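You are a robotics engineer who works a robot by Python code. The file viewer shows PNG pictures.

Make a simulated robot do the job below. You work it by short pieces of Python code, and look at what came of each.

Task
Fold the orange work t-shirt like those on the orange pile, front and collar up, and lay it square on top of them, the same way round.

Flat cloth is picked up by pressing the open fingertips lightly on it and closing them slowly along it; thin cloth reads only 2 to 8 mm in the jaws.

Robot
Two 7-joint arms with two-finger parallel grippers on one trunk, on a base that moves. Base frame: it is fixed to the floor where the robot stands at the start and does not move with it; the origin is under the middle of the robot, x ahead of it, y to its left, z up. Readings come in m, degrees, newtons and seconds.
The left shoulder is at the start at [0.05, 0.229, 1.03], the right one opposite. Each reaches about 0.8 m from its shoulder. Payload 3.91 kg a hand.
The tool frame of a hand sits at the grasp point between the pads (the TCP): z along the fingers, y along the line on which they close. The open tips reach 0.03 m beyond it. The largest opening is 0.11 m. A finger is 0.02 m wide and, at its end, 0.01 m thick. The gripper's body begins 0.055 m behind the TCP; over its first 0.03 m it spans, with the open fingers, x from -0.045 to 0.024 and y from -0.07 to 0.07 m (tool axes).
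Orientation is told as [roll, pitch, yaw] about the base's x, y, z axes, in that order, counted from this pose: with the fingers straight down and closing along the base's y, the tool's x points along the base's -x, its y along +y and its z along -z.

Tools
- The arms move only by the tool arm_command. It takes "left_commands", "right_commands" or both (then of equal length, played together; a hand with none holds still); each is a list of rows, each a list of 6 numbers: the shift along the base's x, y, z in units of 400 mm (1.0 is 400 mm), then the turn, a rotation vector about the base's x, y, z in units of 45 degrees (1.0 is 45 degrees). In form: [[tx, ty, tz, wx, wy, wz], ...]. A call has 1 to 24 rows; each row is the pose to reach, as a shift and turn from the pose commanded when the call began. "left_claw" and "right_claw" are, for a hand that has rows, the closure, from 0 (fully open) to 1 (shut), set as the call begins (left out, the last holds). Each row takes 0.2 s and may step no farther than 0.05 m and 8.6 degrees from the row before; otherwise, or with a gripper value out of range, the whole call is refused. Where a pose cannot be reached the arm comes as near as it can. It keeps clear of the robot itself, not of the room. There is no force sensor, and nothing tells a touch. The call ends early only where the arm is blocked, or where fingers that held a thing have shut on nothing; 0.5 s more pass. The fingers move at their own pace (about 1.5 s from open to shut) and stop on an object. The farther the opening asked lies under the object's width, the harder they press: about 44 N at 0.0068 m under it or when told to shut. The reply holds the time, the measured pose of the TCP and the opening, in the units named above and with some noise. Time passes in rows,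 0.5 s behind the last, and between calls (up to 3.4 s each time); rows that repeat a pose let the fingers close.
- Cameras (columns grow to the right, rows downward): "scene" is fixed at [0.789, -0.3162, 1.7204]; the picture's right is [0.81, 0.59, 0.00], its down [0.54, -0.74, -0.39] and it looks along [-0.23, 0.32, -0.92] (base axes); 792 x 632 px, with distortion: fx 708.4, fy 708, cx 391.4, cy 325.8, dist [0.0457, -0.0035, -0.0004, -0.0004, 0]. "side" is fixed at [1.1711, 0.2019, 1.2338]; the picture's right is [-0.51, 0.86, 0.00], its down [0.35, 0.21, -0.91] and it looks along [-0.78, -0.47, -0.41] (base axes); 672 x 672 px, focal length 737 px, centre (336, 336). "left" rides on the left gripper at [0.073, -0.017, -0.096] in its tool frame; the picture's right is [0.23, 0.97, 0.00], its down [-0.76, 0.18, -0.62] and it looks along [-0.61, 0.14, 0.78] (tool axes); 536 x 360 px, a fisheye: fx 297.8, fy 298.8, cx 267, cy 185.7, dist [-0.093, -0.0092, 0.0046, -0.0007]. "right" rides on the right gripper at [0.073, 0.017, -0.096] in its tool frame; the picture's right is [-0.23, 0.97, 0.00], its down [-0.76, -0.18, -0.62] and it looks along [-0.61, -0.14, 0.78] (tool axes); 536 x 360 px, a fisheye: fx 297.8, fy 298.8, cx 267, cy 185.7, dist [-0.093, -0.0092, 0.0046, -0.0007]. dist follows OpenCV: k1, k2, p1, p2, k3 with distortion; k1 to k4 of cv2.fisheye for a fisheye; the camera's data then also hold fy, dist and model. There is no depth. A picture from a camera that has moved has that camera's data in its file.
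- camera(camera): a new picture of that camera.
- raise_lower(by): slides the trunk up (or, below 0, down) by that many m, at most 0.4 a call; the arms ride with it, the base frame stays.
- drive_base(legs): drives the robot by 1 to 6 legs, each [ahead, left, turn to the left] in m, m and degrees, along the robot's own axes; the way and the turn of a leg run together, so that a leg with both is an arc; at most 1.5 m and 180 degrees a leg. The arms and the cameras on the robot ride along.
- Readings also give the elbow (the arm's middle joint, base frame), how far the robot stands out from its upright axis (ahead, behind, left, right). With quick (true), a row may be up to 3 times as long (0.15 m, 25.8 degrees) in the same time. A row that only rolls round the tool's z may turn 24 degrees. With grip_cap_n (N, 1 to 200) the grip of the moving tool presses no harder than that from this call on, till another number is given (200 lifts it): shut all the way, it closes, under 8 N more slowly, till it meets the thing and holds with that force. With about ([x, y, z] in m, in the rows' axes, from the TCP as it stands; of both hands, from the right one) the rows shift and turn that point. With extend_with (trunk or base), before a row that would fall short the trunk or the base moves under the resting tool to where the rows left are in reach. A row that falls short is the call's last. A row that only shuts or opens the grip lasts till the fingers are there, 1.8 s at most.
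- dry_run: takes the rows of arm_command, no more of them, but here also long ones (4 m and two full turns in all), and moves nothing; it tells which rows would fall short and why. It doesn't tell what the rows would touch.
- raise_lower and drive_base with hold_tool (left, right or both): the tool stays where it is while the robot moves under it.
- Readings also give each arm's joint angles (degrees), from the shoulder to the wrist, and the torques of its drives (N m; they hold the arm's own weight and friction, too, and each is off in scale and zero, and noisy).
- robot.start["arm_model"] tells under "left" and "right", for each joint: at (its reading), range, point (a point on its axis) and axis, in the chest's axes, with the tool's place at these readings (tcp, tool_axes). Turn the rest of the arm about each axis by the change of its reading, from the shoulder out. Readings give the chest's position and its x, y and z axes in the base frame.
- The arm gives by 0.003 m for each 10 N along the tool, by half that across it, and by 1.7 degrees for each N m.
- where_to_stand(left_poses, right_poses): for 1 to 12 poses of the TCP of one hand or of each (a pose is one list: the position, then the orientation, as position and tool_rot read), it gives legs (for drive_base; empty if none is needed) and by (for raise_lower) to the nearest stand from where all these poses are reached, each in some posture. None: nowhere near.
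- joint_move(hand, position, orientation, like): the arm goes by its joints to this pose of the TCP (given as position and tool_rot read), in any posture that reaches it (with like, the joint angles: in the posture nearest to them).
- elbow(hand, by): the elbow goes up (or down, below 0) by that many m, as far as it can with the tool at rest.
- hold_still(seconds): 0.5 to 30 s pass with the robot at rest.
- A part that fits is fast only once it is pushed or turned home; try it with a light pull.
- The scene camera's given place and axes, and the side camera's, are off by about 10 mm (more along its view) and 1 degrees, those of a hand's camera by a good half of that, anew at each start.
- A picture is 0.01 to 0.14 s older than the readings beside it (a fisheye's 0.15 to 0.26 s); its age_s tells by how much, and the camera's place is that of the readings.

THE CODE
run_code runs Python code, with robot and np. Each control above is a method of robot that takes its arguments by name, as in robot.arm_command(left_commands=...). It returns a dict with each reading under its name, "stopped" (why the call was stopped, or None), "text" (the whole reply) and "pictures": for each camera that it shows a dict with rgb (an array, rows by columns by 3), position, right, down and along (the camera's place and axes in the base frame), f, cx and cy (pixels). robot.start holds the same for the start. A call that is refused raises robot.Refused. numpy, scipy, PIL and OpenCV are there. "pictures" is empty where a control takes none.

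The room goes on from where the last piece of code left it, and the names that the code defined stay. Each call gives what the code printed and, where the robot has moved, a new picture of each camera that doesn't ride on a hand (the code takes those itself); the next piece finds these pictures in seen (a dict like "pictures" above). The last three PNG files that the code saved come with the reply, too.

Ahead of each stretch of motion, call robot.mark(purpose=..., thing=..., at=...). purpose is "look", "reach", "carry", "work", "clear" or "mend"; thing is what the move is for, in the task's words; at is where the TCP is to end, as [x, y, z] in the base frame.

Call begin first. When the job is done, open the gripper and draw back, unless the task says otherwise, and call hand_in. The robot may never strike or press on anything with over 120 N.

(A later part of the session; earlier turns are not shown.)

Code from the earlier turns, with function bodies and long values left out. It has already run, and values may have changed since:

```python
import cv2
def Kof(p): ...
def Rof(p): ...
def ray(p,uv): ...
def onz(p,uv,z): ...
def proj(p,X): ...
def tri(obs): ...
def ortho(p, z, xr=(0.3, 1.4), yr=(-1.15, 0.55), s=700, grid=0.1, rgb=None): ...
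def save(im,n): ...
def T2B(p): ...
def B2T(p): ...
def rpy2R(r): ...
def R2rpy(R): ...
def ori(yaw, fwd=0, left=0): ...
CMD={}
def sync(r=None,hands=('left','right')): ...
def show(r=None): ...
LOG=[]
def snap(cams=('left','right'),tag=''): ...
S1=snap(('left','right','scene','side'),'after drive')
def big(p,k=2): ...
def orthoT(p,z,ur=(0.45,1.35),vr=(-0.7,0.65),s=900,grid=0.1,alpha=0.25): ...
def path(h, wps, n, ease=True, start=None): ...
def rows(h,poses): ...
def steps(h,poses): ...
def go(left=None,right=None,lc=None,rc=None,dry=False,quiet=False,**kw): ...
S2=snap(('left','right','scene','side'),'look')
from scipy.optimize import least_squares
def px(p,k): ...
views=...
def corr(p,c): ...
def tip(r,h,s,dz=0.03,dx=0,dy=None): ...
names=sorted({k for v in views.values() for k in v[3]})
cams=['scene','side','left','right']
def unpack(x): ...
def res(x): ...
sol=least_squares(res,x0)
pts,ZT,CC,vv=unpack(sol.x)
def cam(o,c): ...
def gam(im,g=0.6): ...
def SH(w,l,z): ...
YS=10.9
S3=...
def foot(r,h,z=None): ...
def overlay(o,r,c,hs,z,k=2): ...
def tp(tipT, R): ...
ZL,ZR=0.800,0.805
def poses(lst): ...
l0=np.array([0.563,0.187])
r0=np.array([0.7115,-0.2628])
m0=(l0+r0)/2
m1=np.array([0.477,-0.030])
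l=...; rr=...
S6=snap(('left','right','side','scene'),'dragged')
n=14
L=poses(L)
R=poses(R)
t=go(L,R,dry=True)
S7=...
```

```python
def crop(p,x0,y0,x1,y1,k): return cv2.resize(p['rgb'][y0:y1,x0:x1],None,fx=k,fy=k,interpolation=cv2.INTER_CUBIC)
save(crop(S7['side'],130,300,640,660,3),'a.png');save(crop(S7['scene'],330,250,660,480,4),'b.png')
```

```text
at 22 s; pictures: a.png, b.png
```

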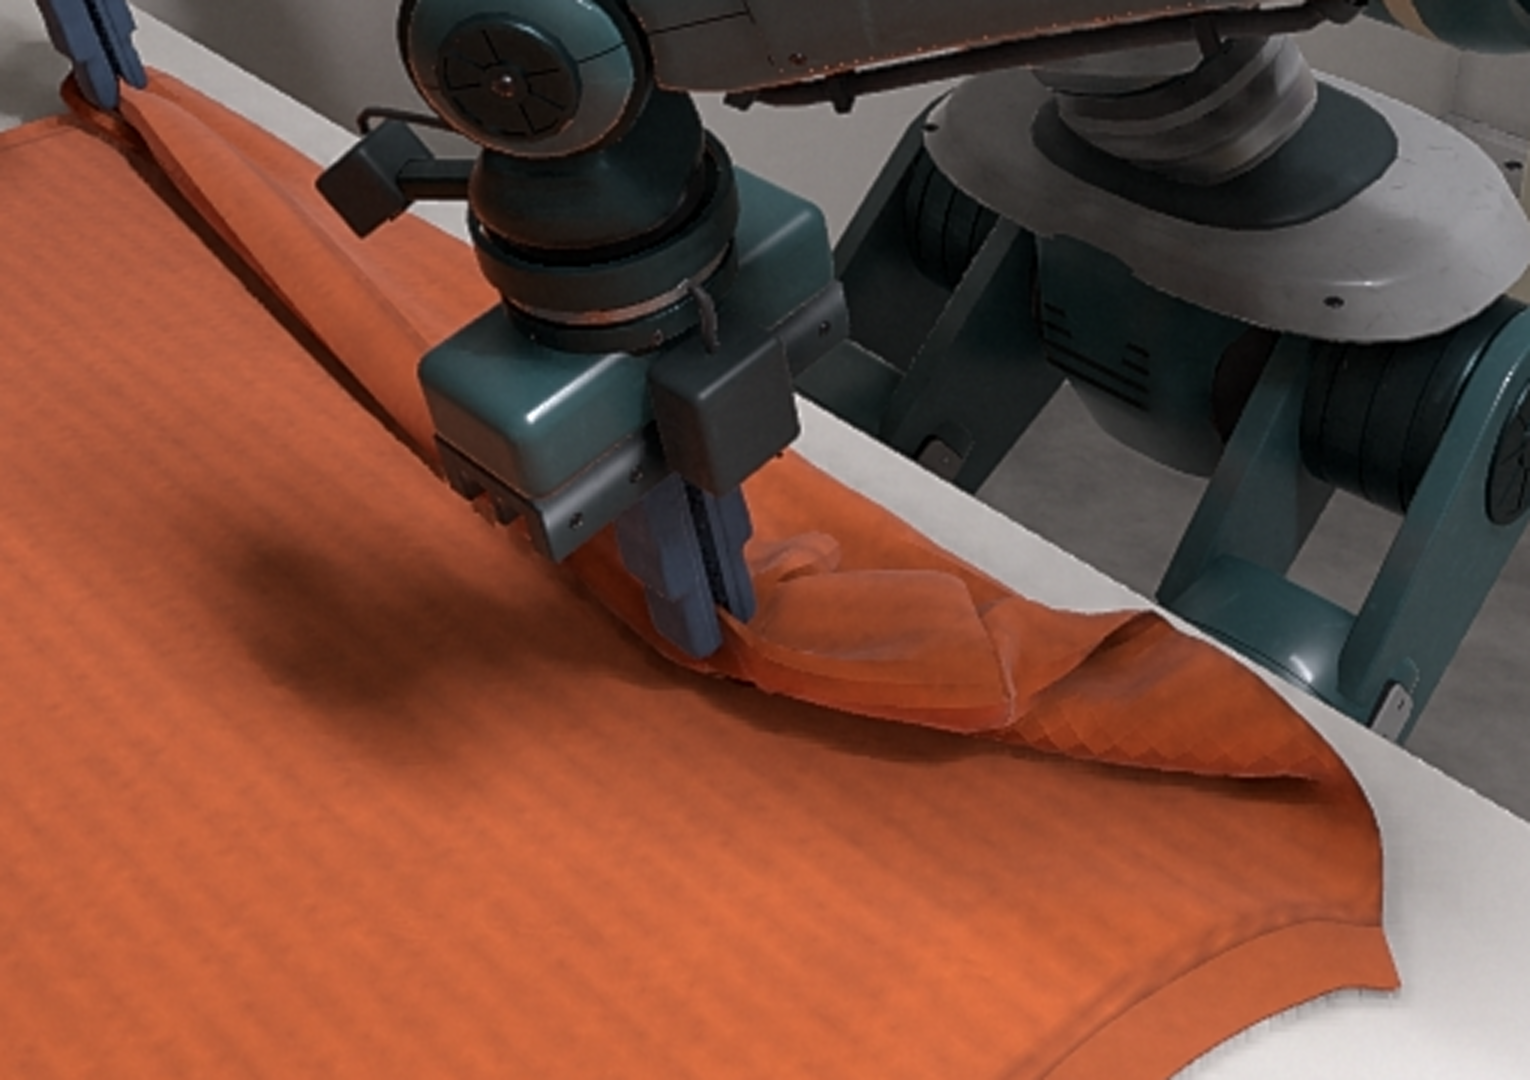

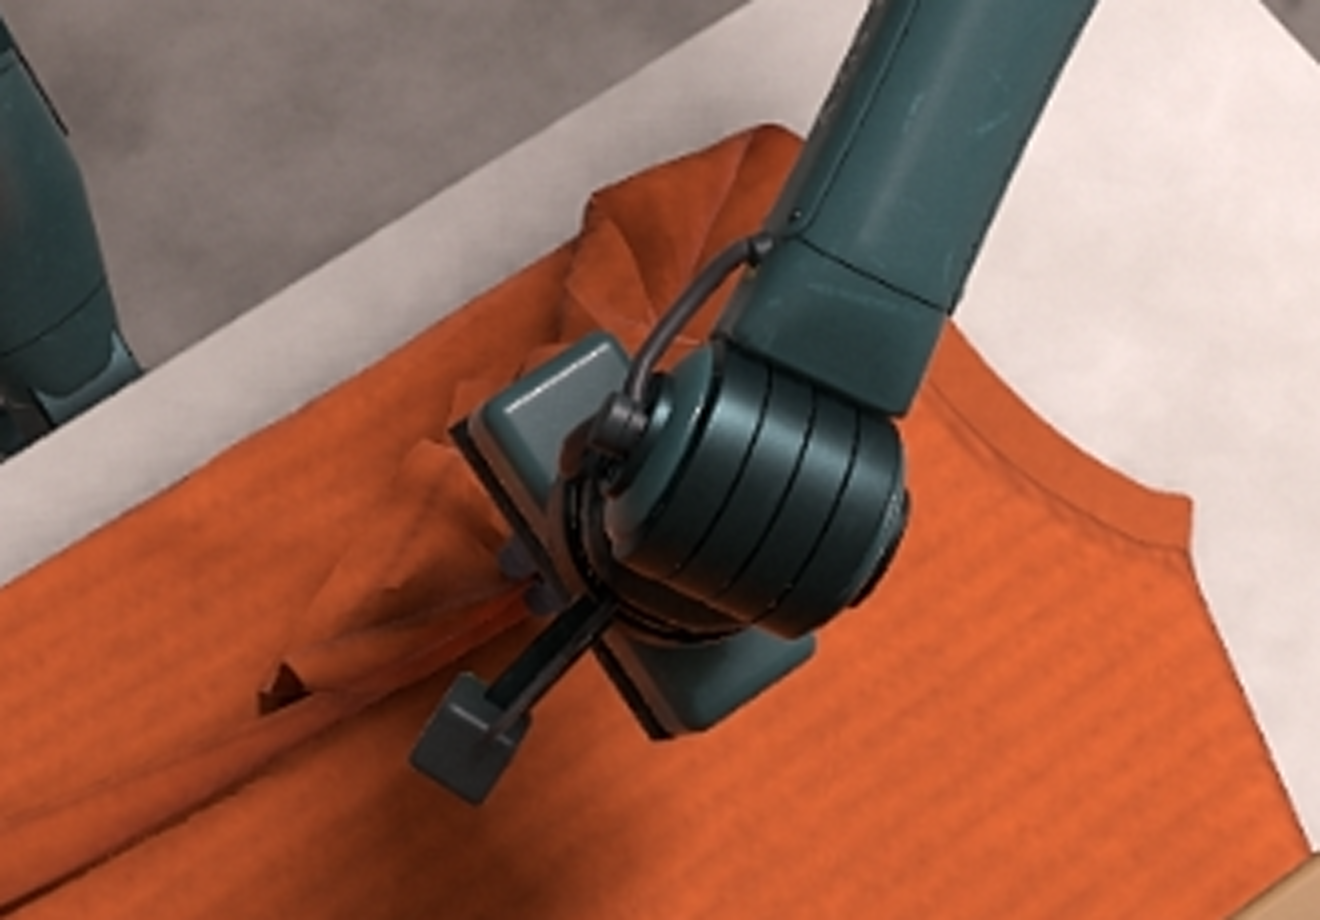

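```python
# fingertip corners in the hand cameras (2x pixels), tool-frame points
def toolcam(p,r,h):
    R=rpy2R(r[h+'_tool_rot']); q=dict(p); q['position']=(np.array(p['position'])-r[h+'_position'])@R
    for k in ('right','down','along'): q[k]=np.array(p[k])@R
    return q
TC={h:toolcam(S3[h],LOG[3][1],h) for h in ('left','right')}; print(LOG[3][0],TC['left']['position'],TC['right']['position'])
fo={'left':[((.01,-.055),(299,200)),((-.01,-.055),(297,270)),((.01,.055),(731,287)),((-.01,.055),(707,343)),((.01,-.021),(432,219)),((.01,.021),(607,256)),((-.01,.021),(589,320))],
    'right':[((.01,-.055),(323,298)),((-.01,-.055),(350,355)),((.01,.055),(772,203)),((-.01,.055),(774,270)),((.01,-.021),(447,267)),((-.01,-.021),(470,330)),((.01,.021),(634,226))]}
views['r3']=('right',S3['right'],2,dict(A=(473,340)))
nv=len(views)
def res2(x):
    o=list(res(x)); pts,z,cc,vv=unpack(x)
    for h in fo:
        for (a,b),uv in fo[h]: o+=list((proj(corr(TC[h],cc[h]),[a,b,0.03])[0]-px(uv,2))/1.5)
    return np.array(o)
sol2=least_squares(res2,np.r_[sol.x,np.zeros(6)]); pts,ZT,CC,vv=unpack(sol2.x)
print('z',ZT,'cost',sol2.cost)
for c in cams: print(c,CC[c][:3],np.degrees(CC[c][3:]))
PT={k:B2T(v) for k,v in pts.items()}
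for k in names: print(k,PT[k])
def onv(p,uv,v):
    d=B2T(ray(p,uv)); o=B2T(p['position']); return o+d*((v-o[1])/d[:,1])[:,None]
print('pile side',onv(cam(S2,'side'),[(61,326),(59.2,344.6),(56,352.2),(0,368.5),(0,341),(0,336)],-0.337))
print('collar tip',B2T(tri([(cam(S2,'left'),px((60,180),2.5)),(cam(S2,'right'),px((738,545),2.5))])[0]))
print('wall',B2T(onz(cam(S2,'right'),[px(q,2.5) for q in [(78,50),(135,180),(400,575),(470,645)]],ZT)))
print('wall',B2T(onz(cam(S2,'side'),[(110,266),(50,277),(22,283)],ZT)))
z=0.838
save(np.hstack([gam(orthoT(cam(S,c),z,ur=(0.65,1.12),vr=(-0.68,-0.28),s=1300,grid=0.05)) for S,c in ((S2,'right'),(S1,'right'),(S1,'left'))]),'a.png')
```

```text
pregrasp1 [ 0.072  -0.0164 -0.0944] [ 0.0707  0.0173 -0.0959]
z 0.8004055752310487 cost 41.83423765721334
scene [-0.0049  0.0045  0.0028] [ 0.375  -0.0777 -0.2931]
side [ 0.0006  0.0067 -0.0054] [-0.0496 -0.7295 -0.4276]
left [ 0.0056  0.0032 -0.    ] [0.5259 0.2855 0.1591]
right [-0.0042  0.0012  0.0078] [-0.5886 -0.0608 -0.1644]
A [ 0.6847 -0.2986  0.8004]
B [0.601  0.1077 0.8004]
C [0.5597 0.0787 0.8004]
D [0.5966 0.3386 0.8004]
E [0.7143 0.4234 0.8004]
F [0.866  0.4536 0.8004]
G [1.0083 0.4221 0.8004]
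H [1.2025 0.3384 0.8004]
I [1.1426 0.1946 0.8004]
J [1.0946 0.2025 0.8004]
K [ 1.1672 -0.2042  0.8004]
TL [0.5338 0.5559 0.8004]
pile side [[ 0.7334 -0.337   0.8372]
 [ 0.7399 -0.337   0.8116]
 [ 0.7458 -0.337   0.8021]
 [ 0.8193 -0.337   0.8013]
 [ 0.8125 -0.337   0.8385]
 [ 0.8113 -0.337   0.8451]]
collar tip [ 1.0761 -0.4027  0.8192]
wall [[ 0.6183 -0.6474  0.8004]
 [ 0.7171 -0.6478  0.8004]
 [ 1.0842 -0.6622  0.8004]
 [ 1.2064 -0.6596  0.8004]]
wall [[ 0.5325 -0.6362  0.8004]
 [ 0.6374 -0.6478  0.8004]
 [ 0.685  -0.6485  0.8004]]
at 22 s; pictures: a.png
```

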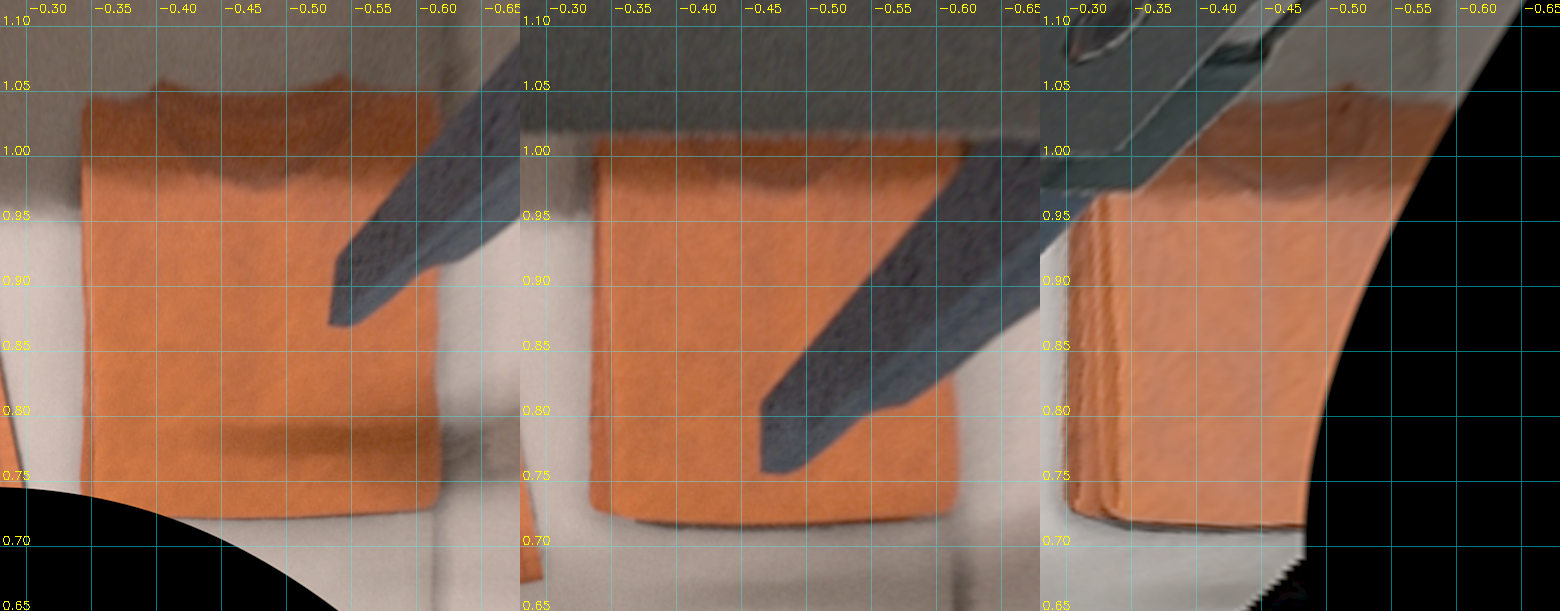

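```python
robot.mark(purpose='work',thing='orange work t-shirt (lay the near flap down)',at=T2B([0.664,0.205,0.846]).tolist())
r=go(path('left',[tp([0.656,0.2049,ZL+0.017],ori(90,-15))],2),path('right',[tp([0.606,-0.2649,ZR+0.014],ori(-90,-15))],2),quiet=True)
robot.mark(purpose='clear',thing='orange work t-shirt',at=T2B([0.78,0.19,0.95]).tolist())
L=[CMD['left']]*3+path('left',[tp([0.70,0.205,ZL+0.035],ori(90,-10)),((0.78,0.19,0.95),ori(90,0))],8)
R=[CMD['right']]*3+path('right',[tp([0.665,-0.265,ZR+0.022],ori(-90,-10)),((0.78,-0.265,0.93),ori(-90,0))],8)
r=go(L,R,lc=1-0.036/0.11,rc=1-0.036/0.11)
def look(tag,z=0.808,ur=(0.45,1.0),vr=(-0.4,0.5)):
    S=snap(('left','right','side','scene'),tag)
    save(np.vstack([big(S['left'])[:560],big(S['right'])[:560]]),'a.png')
    save(np.hstack([orthoT(cam(S,'scene'),z,ur=ur,vr=vr,s=900),orthoT(cam(S,'side'),z,ur=ur,vr=vr,s=900)]),'b.png')
    return S
S8=look('rel1')
```

```text
t 26.9 stopped None base [0.2847, -0.0704, -19.7] T [0.2916 0.0312] chest [0.2856, -0.0704, 1.0305] out [0.54, 0.3, 0.45, 0.5]
left T [0.7795 0.1902 0.9499] rpyT [ 0.3 -0.1 89.9] gap 0.0357 elbT [0.5777 0.4103 1.168 ] 
   q [122.1, 32.0, -116.0, 90.8, -63.0, 83.1, -39.3] tau [13.55, -0.82, 5.73, -1.77, 0.01, -0.07, 0.01] 
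   err [-0.0005  0.0002 -0.0001]
right T [ 0.7807 -0.2647  0.9303] rpyT [ -0.2   0.1 -89.9] gap 0.0365 elbT [ 0.52   -0.3962  1.1901] 
   q [-44.1, 137.8, 38.1, 92.0, -57.0, 74.6, -60.2] tau [13.91, 3.44, 4.83, -2.8, 0.14, 0.08, -0.01] 
   err [0.0007 0.0003 0.0003]
at 27 s; pictures: scene, side, a.png, b.png
```

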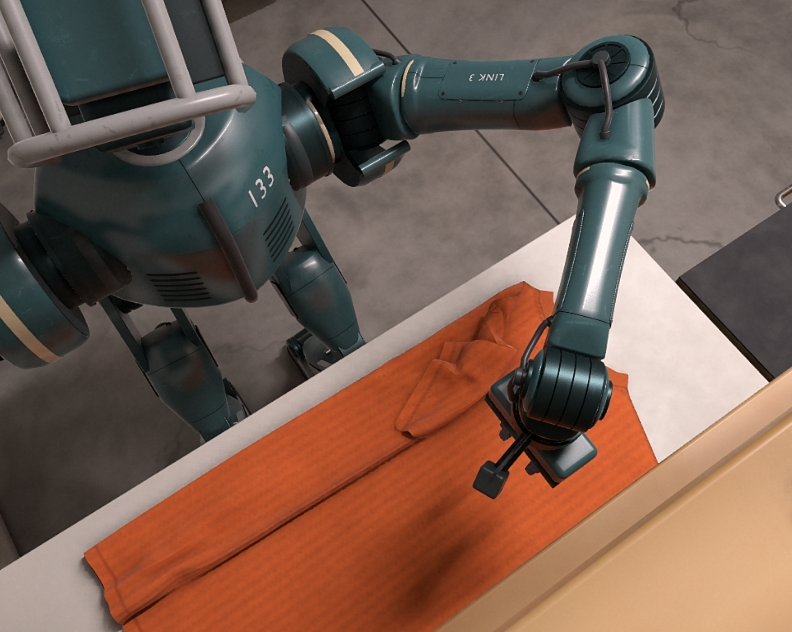

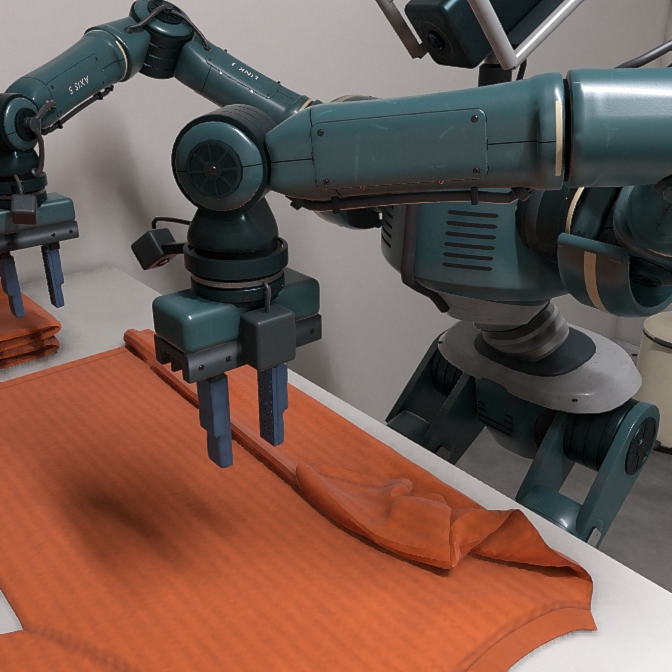

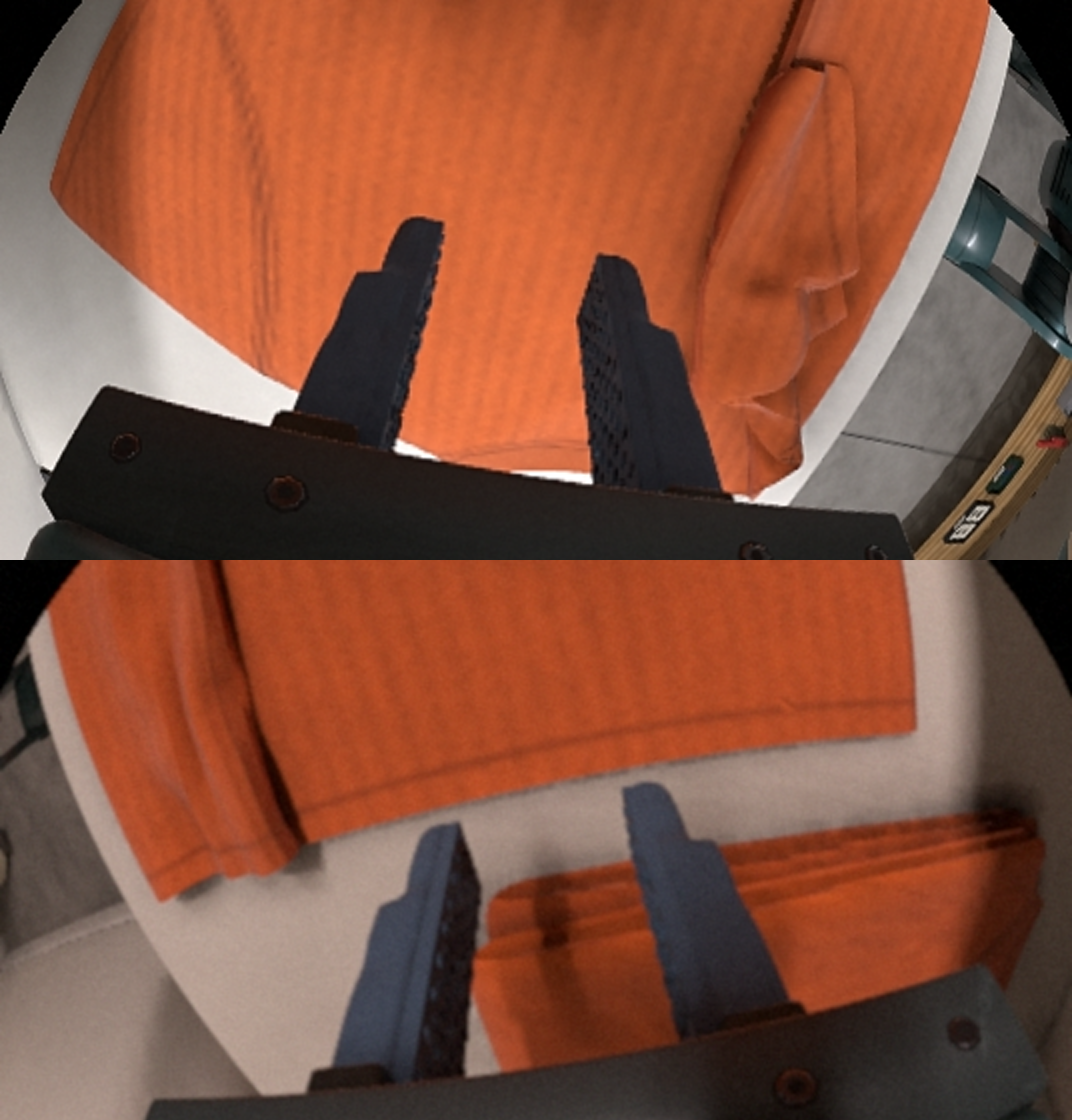

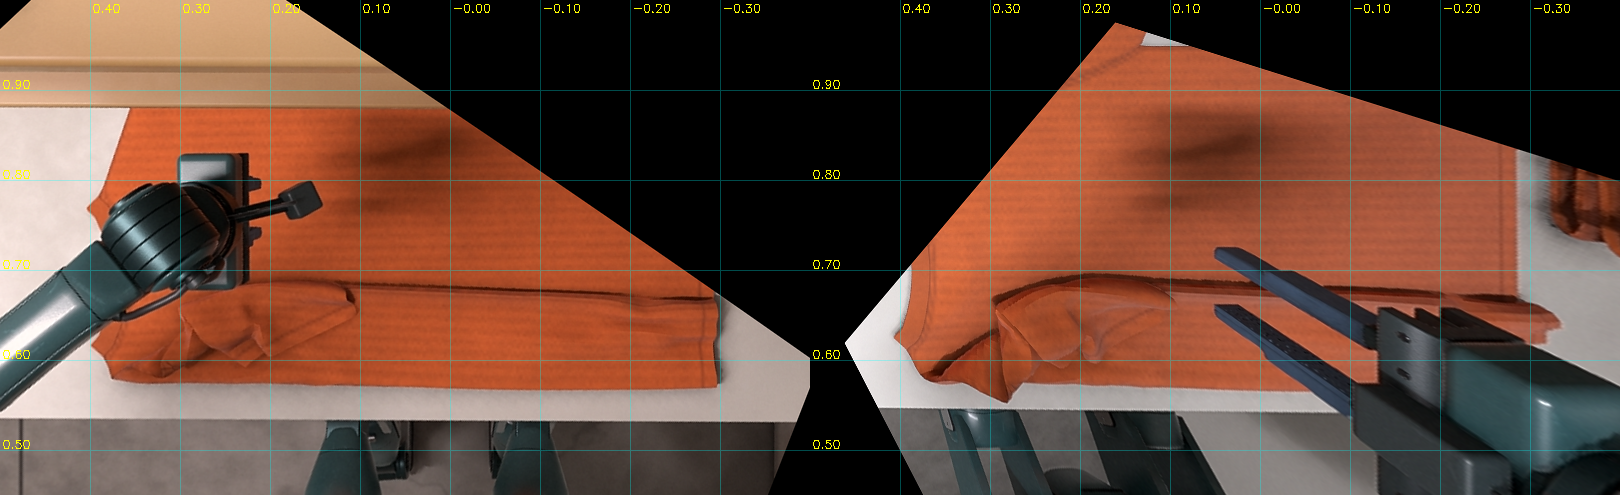

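```python
show()
S8=snap(('left','right','side','scene'),'rel1b')
save(crop(S8['side'],270,420,630,660,4),'a.png');save(crop(S8['scene'],370,260,590,460,6),'b.png')
save(np.hstack([orthoT(cam(S8,c),0.812,ur=(0.52,0.78),vr=(0.05,0.45),s=1900,grid=0.05) for c in ('scene','left')]),'c.png')
```

```text
t 26.9 stopped None base [0.2847, -0.0704, -19.7] T [0.2916 0.0312] chest [0.2856, -0.0704, 1.0305] out [0.54, 0.3, 0.45, 0.5]
left T [0.7795 0.1902 0.9499] rpyT [ 0.3 -0.1 89.9] gap 0.0357 elbT [0.5777 0.4103 1.168 ] 
   q [122.1, 32.0, -116.0, 90.8, -63.0, 83.1, -39.3] tau [13.55, -0.82, 5.73, -1.77, 0.01, -0.07, 0.01] 
   err [-0.0005  0.0002 -0.0001]
right T [ 0.7807 -0.2647  0.9303] rpyT [ -0.2   0.1 -89.9] gap 0.0365 elbT [ 0.52   -0.3962  1.1901] 
   q [-44.1, 137.8, 38.1, 92.0, -57.0, 74.6, -60.2] tau [13.91, 3.44, 4.83, -2.8, 0.14, 0.08, -0.01] 
   err [0.0007 0.0003 0.0003]
at 27 s; pictures: a.png, b.png, c.png
```

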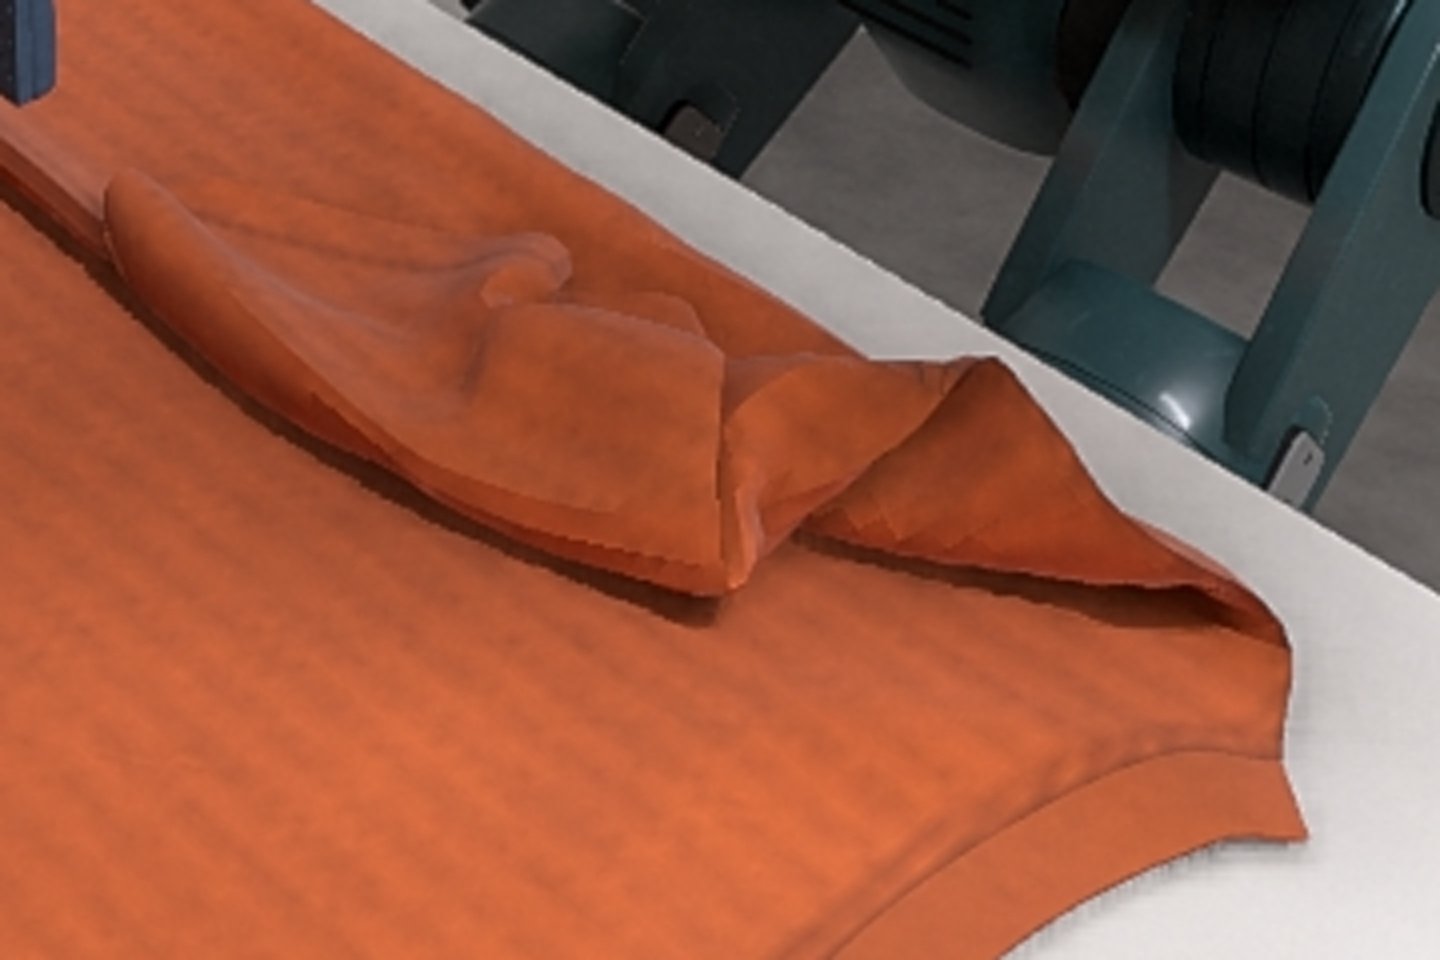

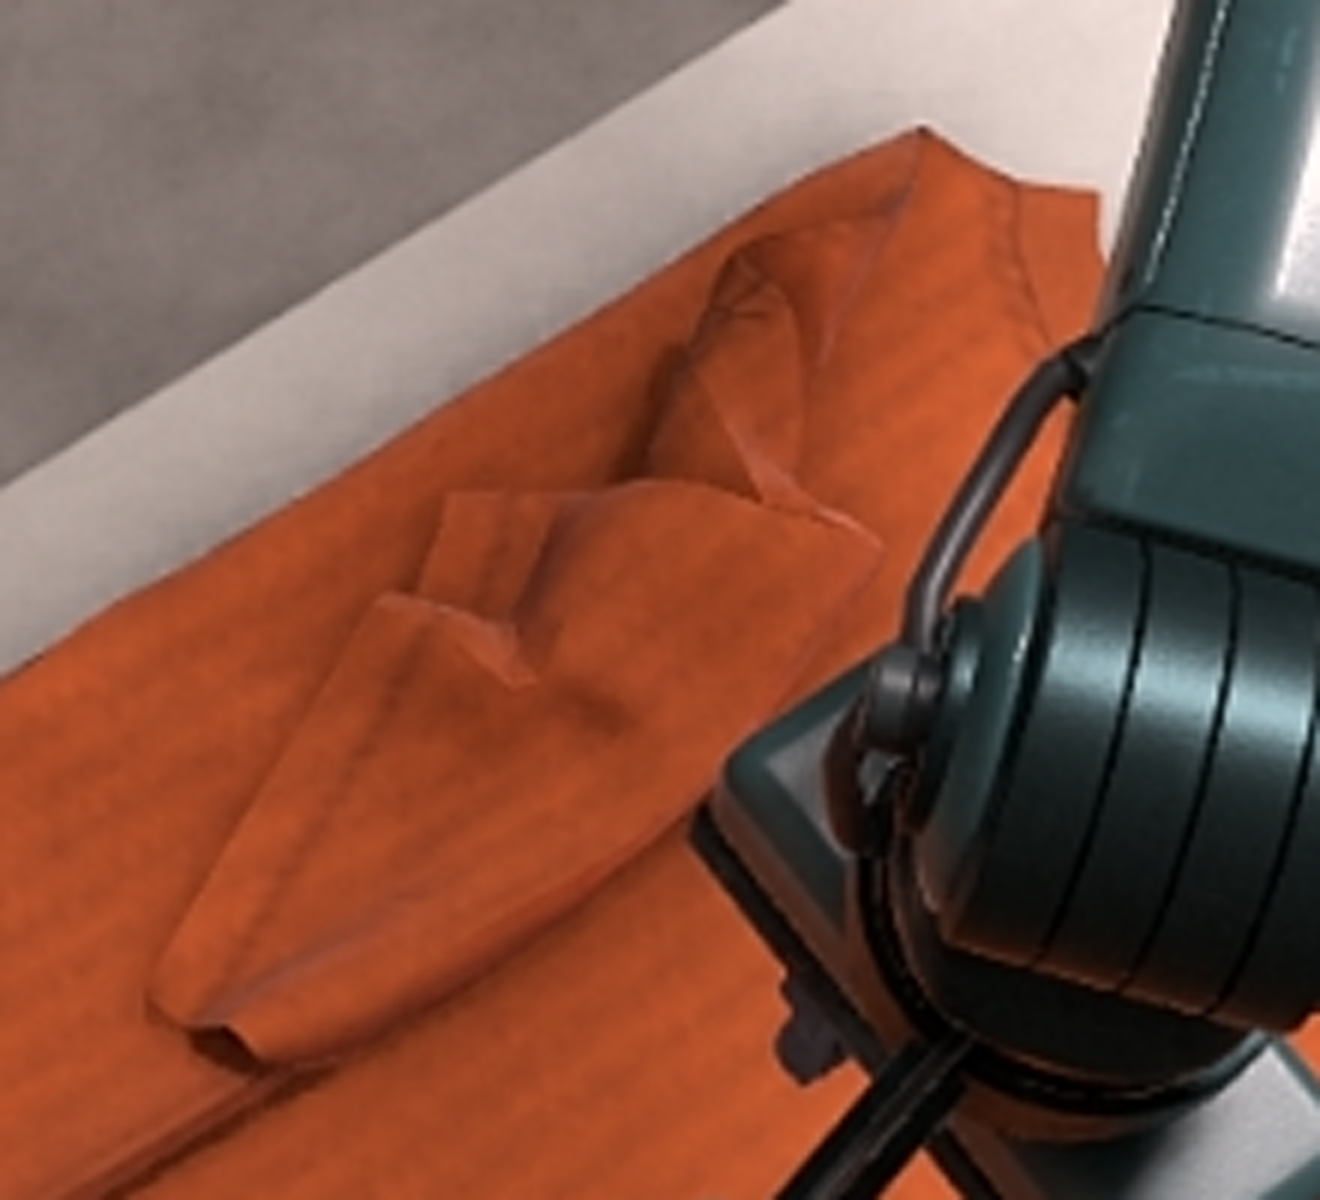

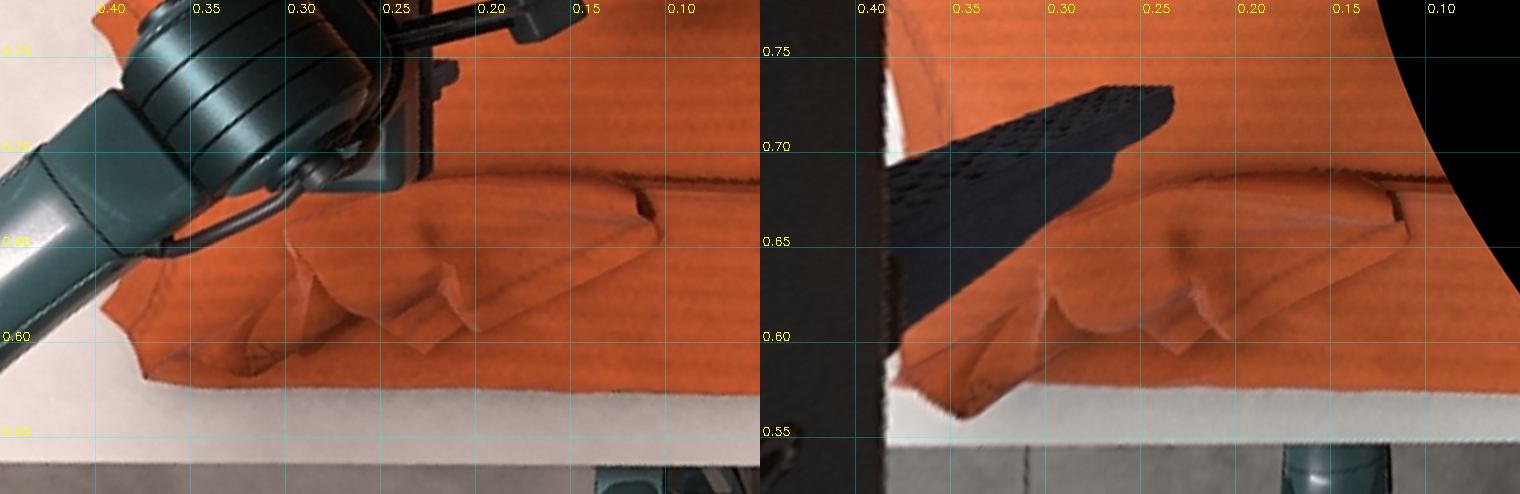

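```python
def sc(q): a=px(q,6); return (a[0]+370,a[1]+260)
def sd(q): a=px(q,4); return (a[0]+270,a[1]+420)
for n,a,b in [('tip',(445,492),(690,298)),('wrinkle',(382,597),(565,255)),('wr in',(535,683),(470,390)),('corner',(882,545),(728,595)),('bulge',(650,480),(722,355)),('D',(745,250),(992,357)),('foldcorner',(925,128),(1288,645)),('collar',(1098,195),(1308,838))]:
    X,e=tri([(cam(S8,'scene'),sc(a)),(cam(S8,'side'),sd(b))]); print(n,B2T(X),e,'left px',proj(cam(S8,'left'),X)[0])
save(gam(crop(S8['left'],330,20,450,260,5),0.9),'a.png')
```

```text
tip [0.594  0.2258 0.813 ] [0.0006, 0.0006] left px [424.6793 154.6969]
wrinkle [0.6077 0.1982 0.8163] [0.0006, 0.0006] left px [427.8207 131.4262]
wr in [0.6465 0.2139 0.8083] [0.006, 0.006] left px [389.267 129.906]
corner [0.6614 0.2992 0.8135] [0.0019, 0.0019] left px [346.1521 196.1768]
bulge [0.6227 0.2602 0.8309] [0.0008, 0.0008] left px [396.2902 185.229 ]
D [0.5928 0.3076 0.8431] [0.0006, 0.0006] left px [400.4297 228.8776]
foldcorner [0.5808 0.3764 0.8064] [0.0009, 0.0009] left px [374.6128 244.2388]
collar [0.6152 0.4033 0.7984] [0.0005, 0.0005] left px [343.8683 249.7192]
at 27 s; pictures: a.png
```

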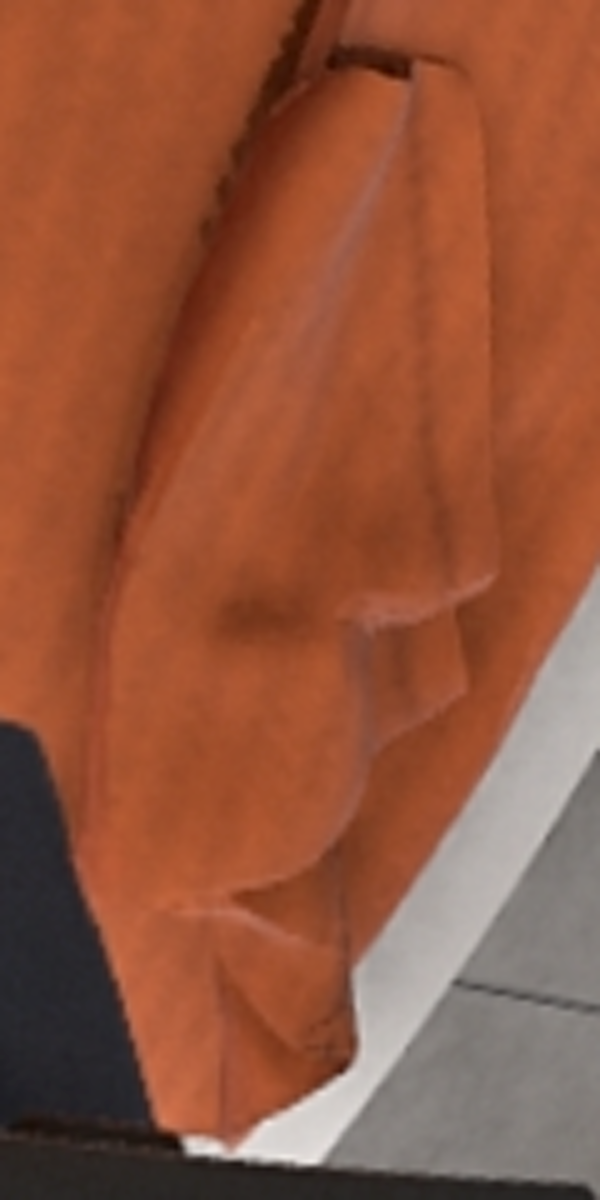

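```python
robot.mark(purpose='reach',thing='orange work t-shirt (near sleeve tip)',at=T2B([0.617,0.236,0.841]).tolist())
L=path('left',[tp([0.64,0.23,0.875],ori(90)),tp([0.617,0.236,0.84],ori(90)),tp([0.617,0.236,0.811],ori(90))],10)
r=go(L,None,lc=1-0.046/0.11)
S9=snap(('left','side'),'sleeve pre')
save(big(S9['left'])[:560],'a.png');save(crop(S9['side'],270,420,630,660,3),'b.png')
```

```text
t 29.3 stopped None base [0.2847, -0.0704, -19.7] T [0.2916 0.0312] chest [0.2855, -0.0705, 1.0302] out [0.54, 0.3, 0.54, 0.5]
left T [0.6163 0.2364 0.8409] rpyT [ 0.2  0.1 89.9] gap 0.0457 elbT [0.5124 0.5048 1.1191] 
   q [120.9, 54.8, -124.2, 133.9, -82.6, 72.4, -17.5] tau [8.85, -2.19, 4.89, -0.36, 0.13, -0.03, -0.05] 
   err [-0.0007  0.0004 -0.0001]
right T [ 0.7805 -0.2648  0.9302] rpyT [ -0.2   0.1 -89.9] gap 0.0365 elbT [ 0.52   -0.3962  1.1901] 
   q [-44.1, 137.7, 38.1, 92.0, -57.0, 74.6, -60.2] tau [13.94, 4.2, 5.05, -3.07, 0.2, 0.19, -0.05] 
   err [0.0005 0.0002 0.0002]
at 29 s; pictures: scene, side, a.png, b.png
```

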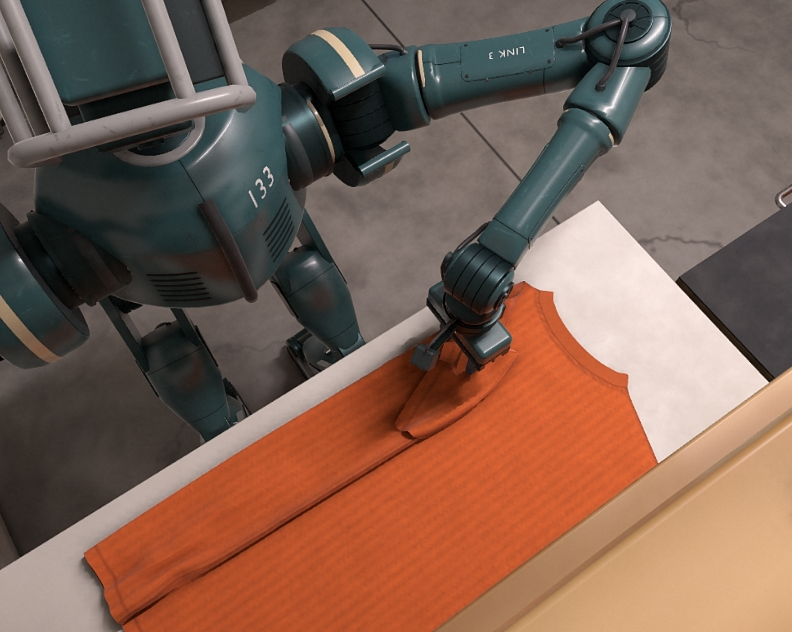

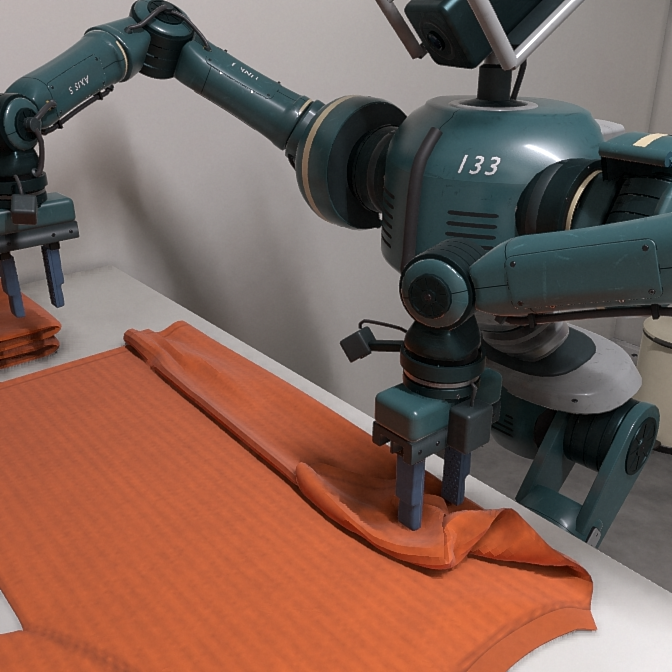

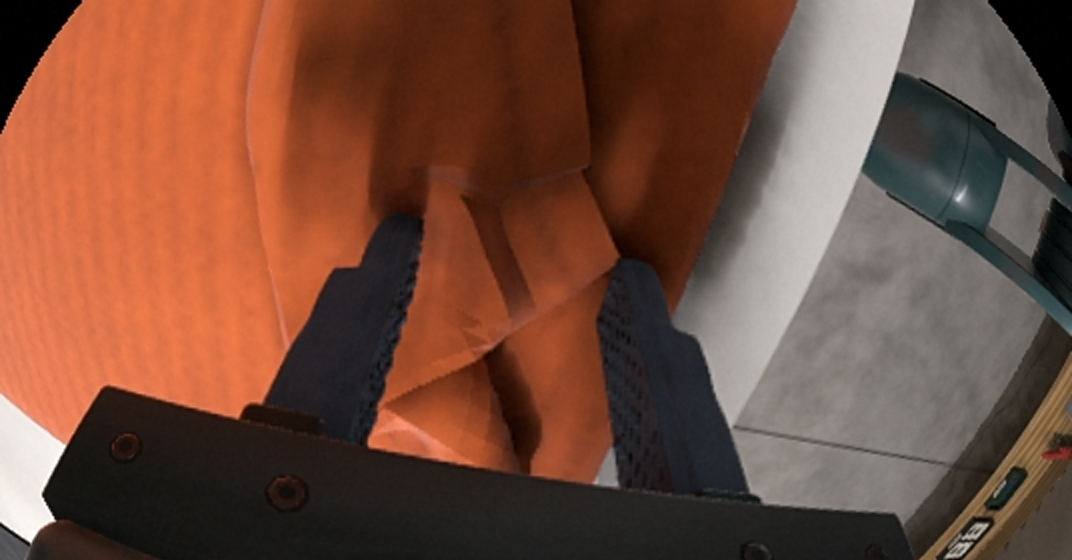

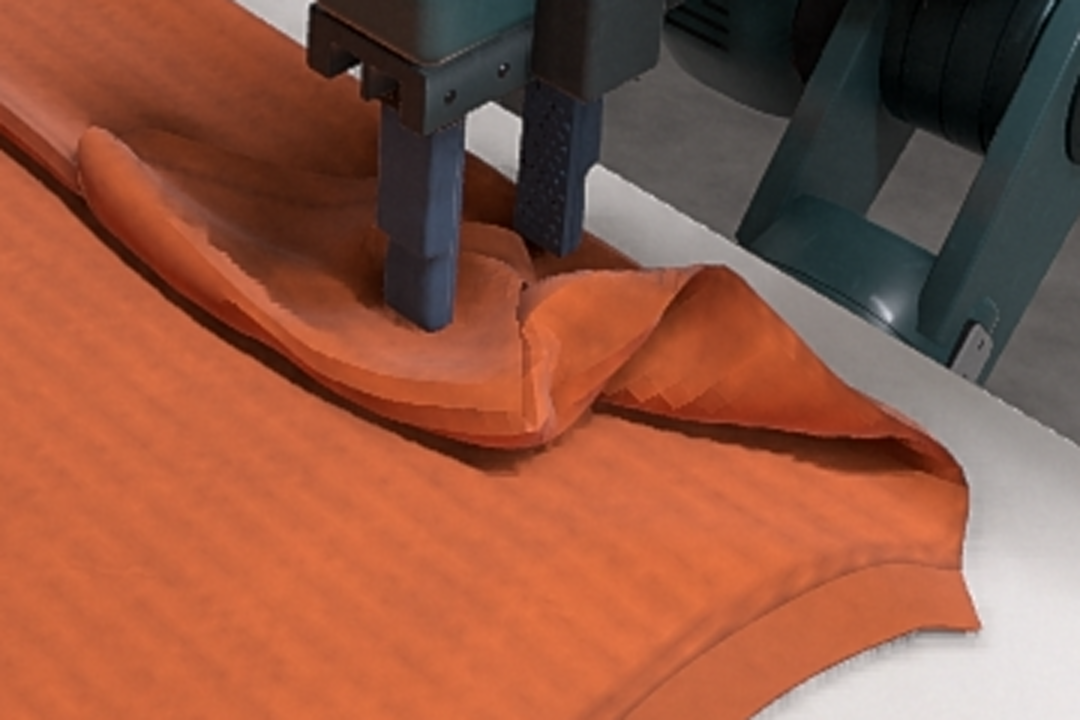

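```python
robot.mark(purpose='work',thing='orange work t-shirt (draw the near sleeve out flat)',at=T2B([0.745,0.232,0.852]).tolist())
L=path('left',[tp([0.625,0.232,0.8105],ori(90))],3,ease=False); L=L+[L[-1]]*2
r=go(L,None,lc=1,quiet=True); print(r['left_finger_gap'])
if r['left_finger_gap']>0.0015:
    r=go(path('left',[tp([0.635,0.232,0.84],ori(90,-3)),tp([0.67,0.232,0.872],ori(90,-8))],5),None)
S9=snap(('left','side'),'sleeve lift')
save(big(S9['left'])[:560],'a.png');save(crop(S9['side'],270,420,630,660,3),'b.png')
```

```text
0.003
t 32.4 stopped None base [0.2847, -0.0704, -19.7] T [0.2916 0.0312] chest [0.2856, -0.0705, 1.0302] out [0.54, 0.3, 0.52, 0.5]
left T [0.6732 0.2329 0.9012] rpyT [ 8.1  0.2 89.9] gap 0.003 elbT [0.5342 0.4796 1.1379] 
   q [121.5, 48.1, -116.9, 114.5, -65.1, 83.6, -31.4] tau [11.05, -2.28, 5.69, -0.99, 0.1, -0.02, 0.02] 
   err [-0.0009  0.0009 -0.0005]
right T [ 0.7807 -0.2649  0.9302] rpyT [ -0.2   0.1 -89.9] gap 0.0365 elbT [ 0.52   -0.3962  1.1901] 
   q [-44.1, 137.7, 38.1, 92.0, -57.0, 74.6, -60.2] tau [13.38, 3.94, 4.84, -2.85, 0.13, 0.1, 0.0] 
   err [0.0007 0.0001 0.0002]
at 33 s; pictures: scene, side, a.png, b.png
```

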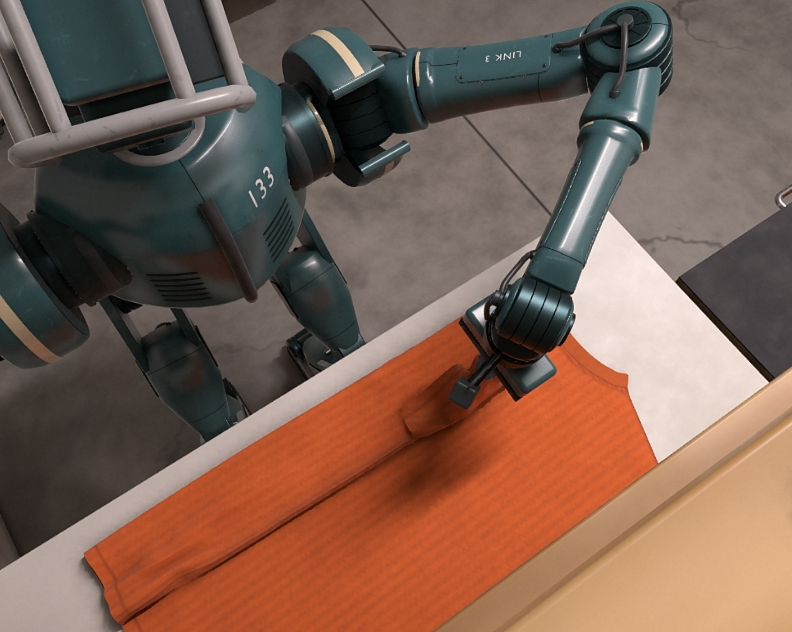

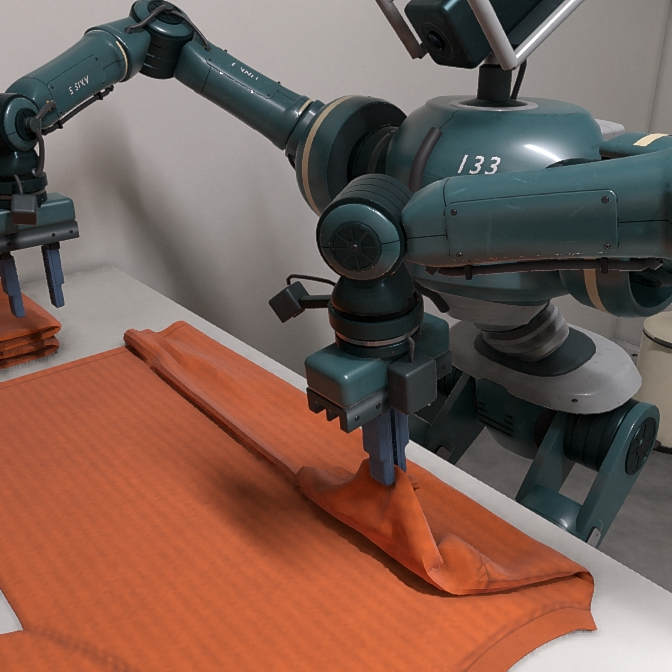

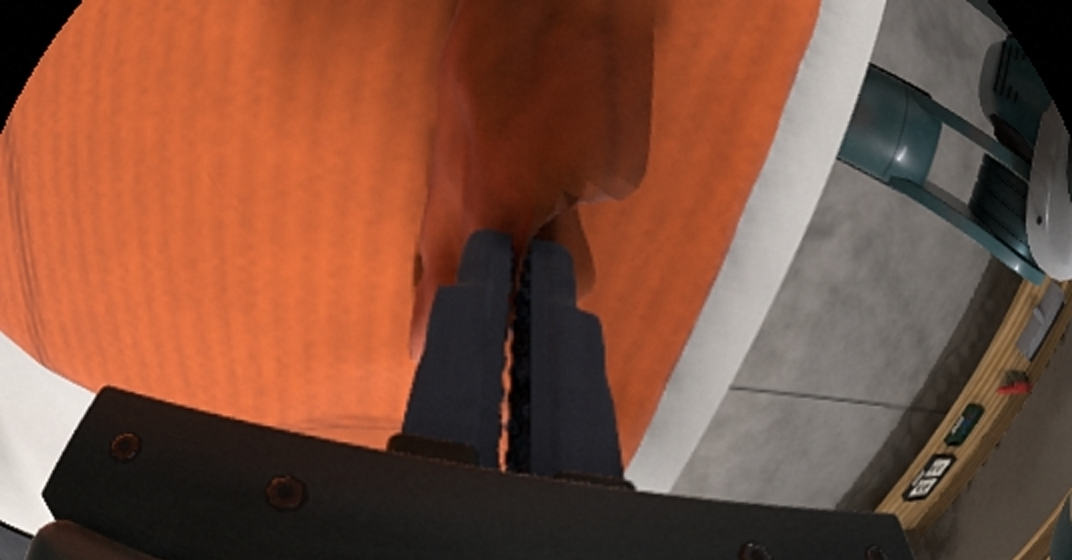

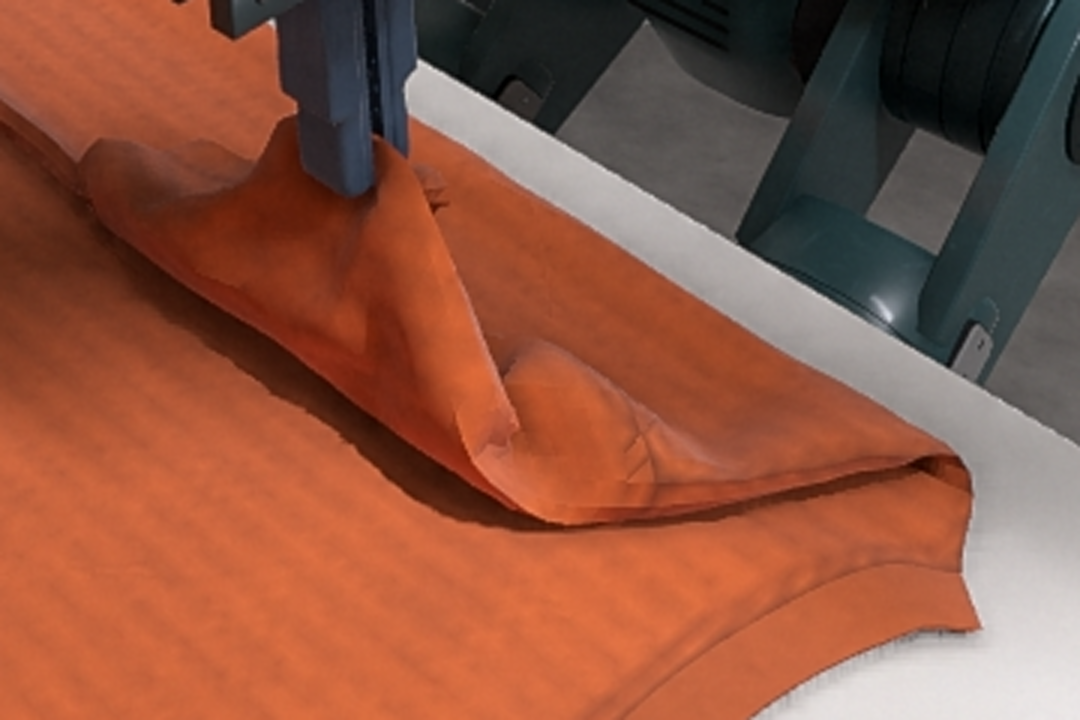

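```python
r=go(path('left',[tp([0.715,0.231,0.866],ori(90,-16)),tp([0.745,0.23,0.842],ori(90,-23)),tp([0.757,0.229,0.819],ori(90,-25))],6),None)
S9=snap(('left','side','scene'),'sleeve out')
save(big(S9['left'])[:560],'a.png');save(crop(S9['side'],200,420,630,670,3),'b.png')
save(orthoT(cam(S9,'side'),0.806,ur=(0.52,0.9),vr=(0.0,0.45),s=1900,grid=0.05),'c.png')
```

```text
t 35.2 stopped None base [0.2847, -0.0704, -19.7] T [0.2916 0.0312] chest [0.2856, -0.0705, 1.0302] out [0.62, 0.3, 0.44, 0.5]
left T [0.7697 0.2297 0.8463] rpyT [25.3  0.  90.2] gap 0.003 elbT [0.6137 0.3989 1.0921] 
   q [104.8, 29.7, -117.7, 74.6, -55.9, 94.4, -52.2] tau [15.25, -0.42, 5.35, -1.18, 0.27, 0.38, -0.1] 
   err [-0.      0.0007  0.0001]
right T [ 0.7806 -0.2649  0.9302] rpyT [ -0.2   0.1 -89.9] gap 0.0365 elbT [ 0.52   -0.3962  1.1901] 
   q [-44.1, 137.7, 38.1, 92.0, -57.0, 74.6, -60.2] tau [13.38, 3.85, 4.77, -2.83, 0.14, 0.07, -0.02] 
   err [0.0006 0.0001 0.0002]
at 35 s; pictures: scene, side, a.png, b.png, c.png
```

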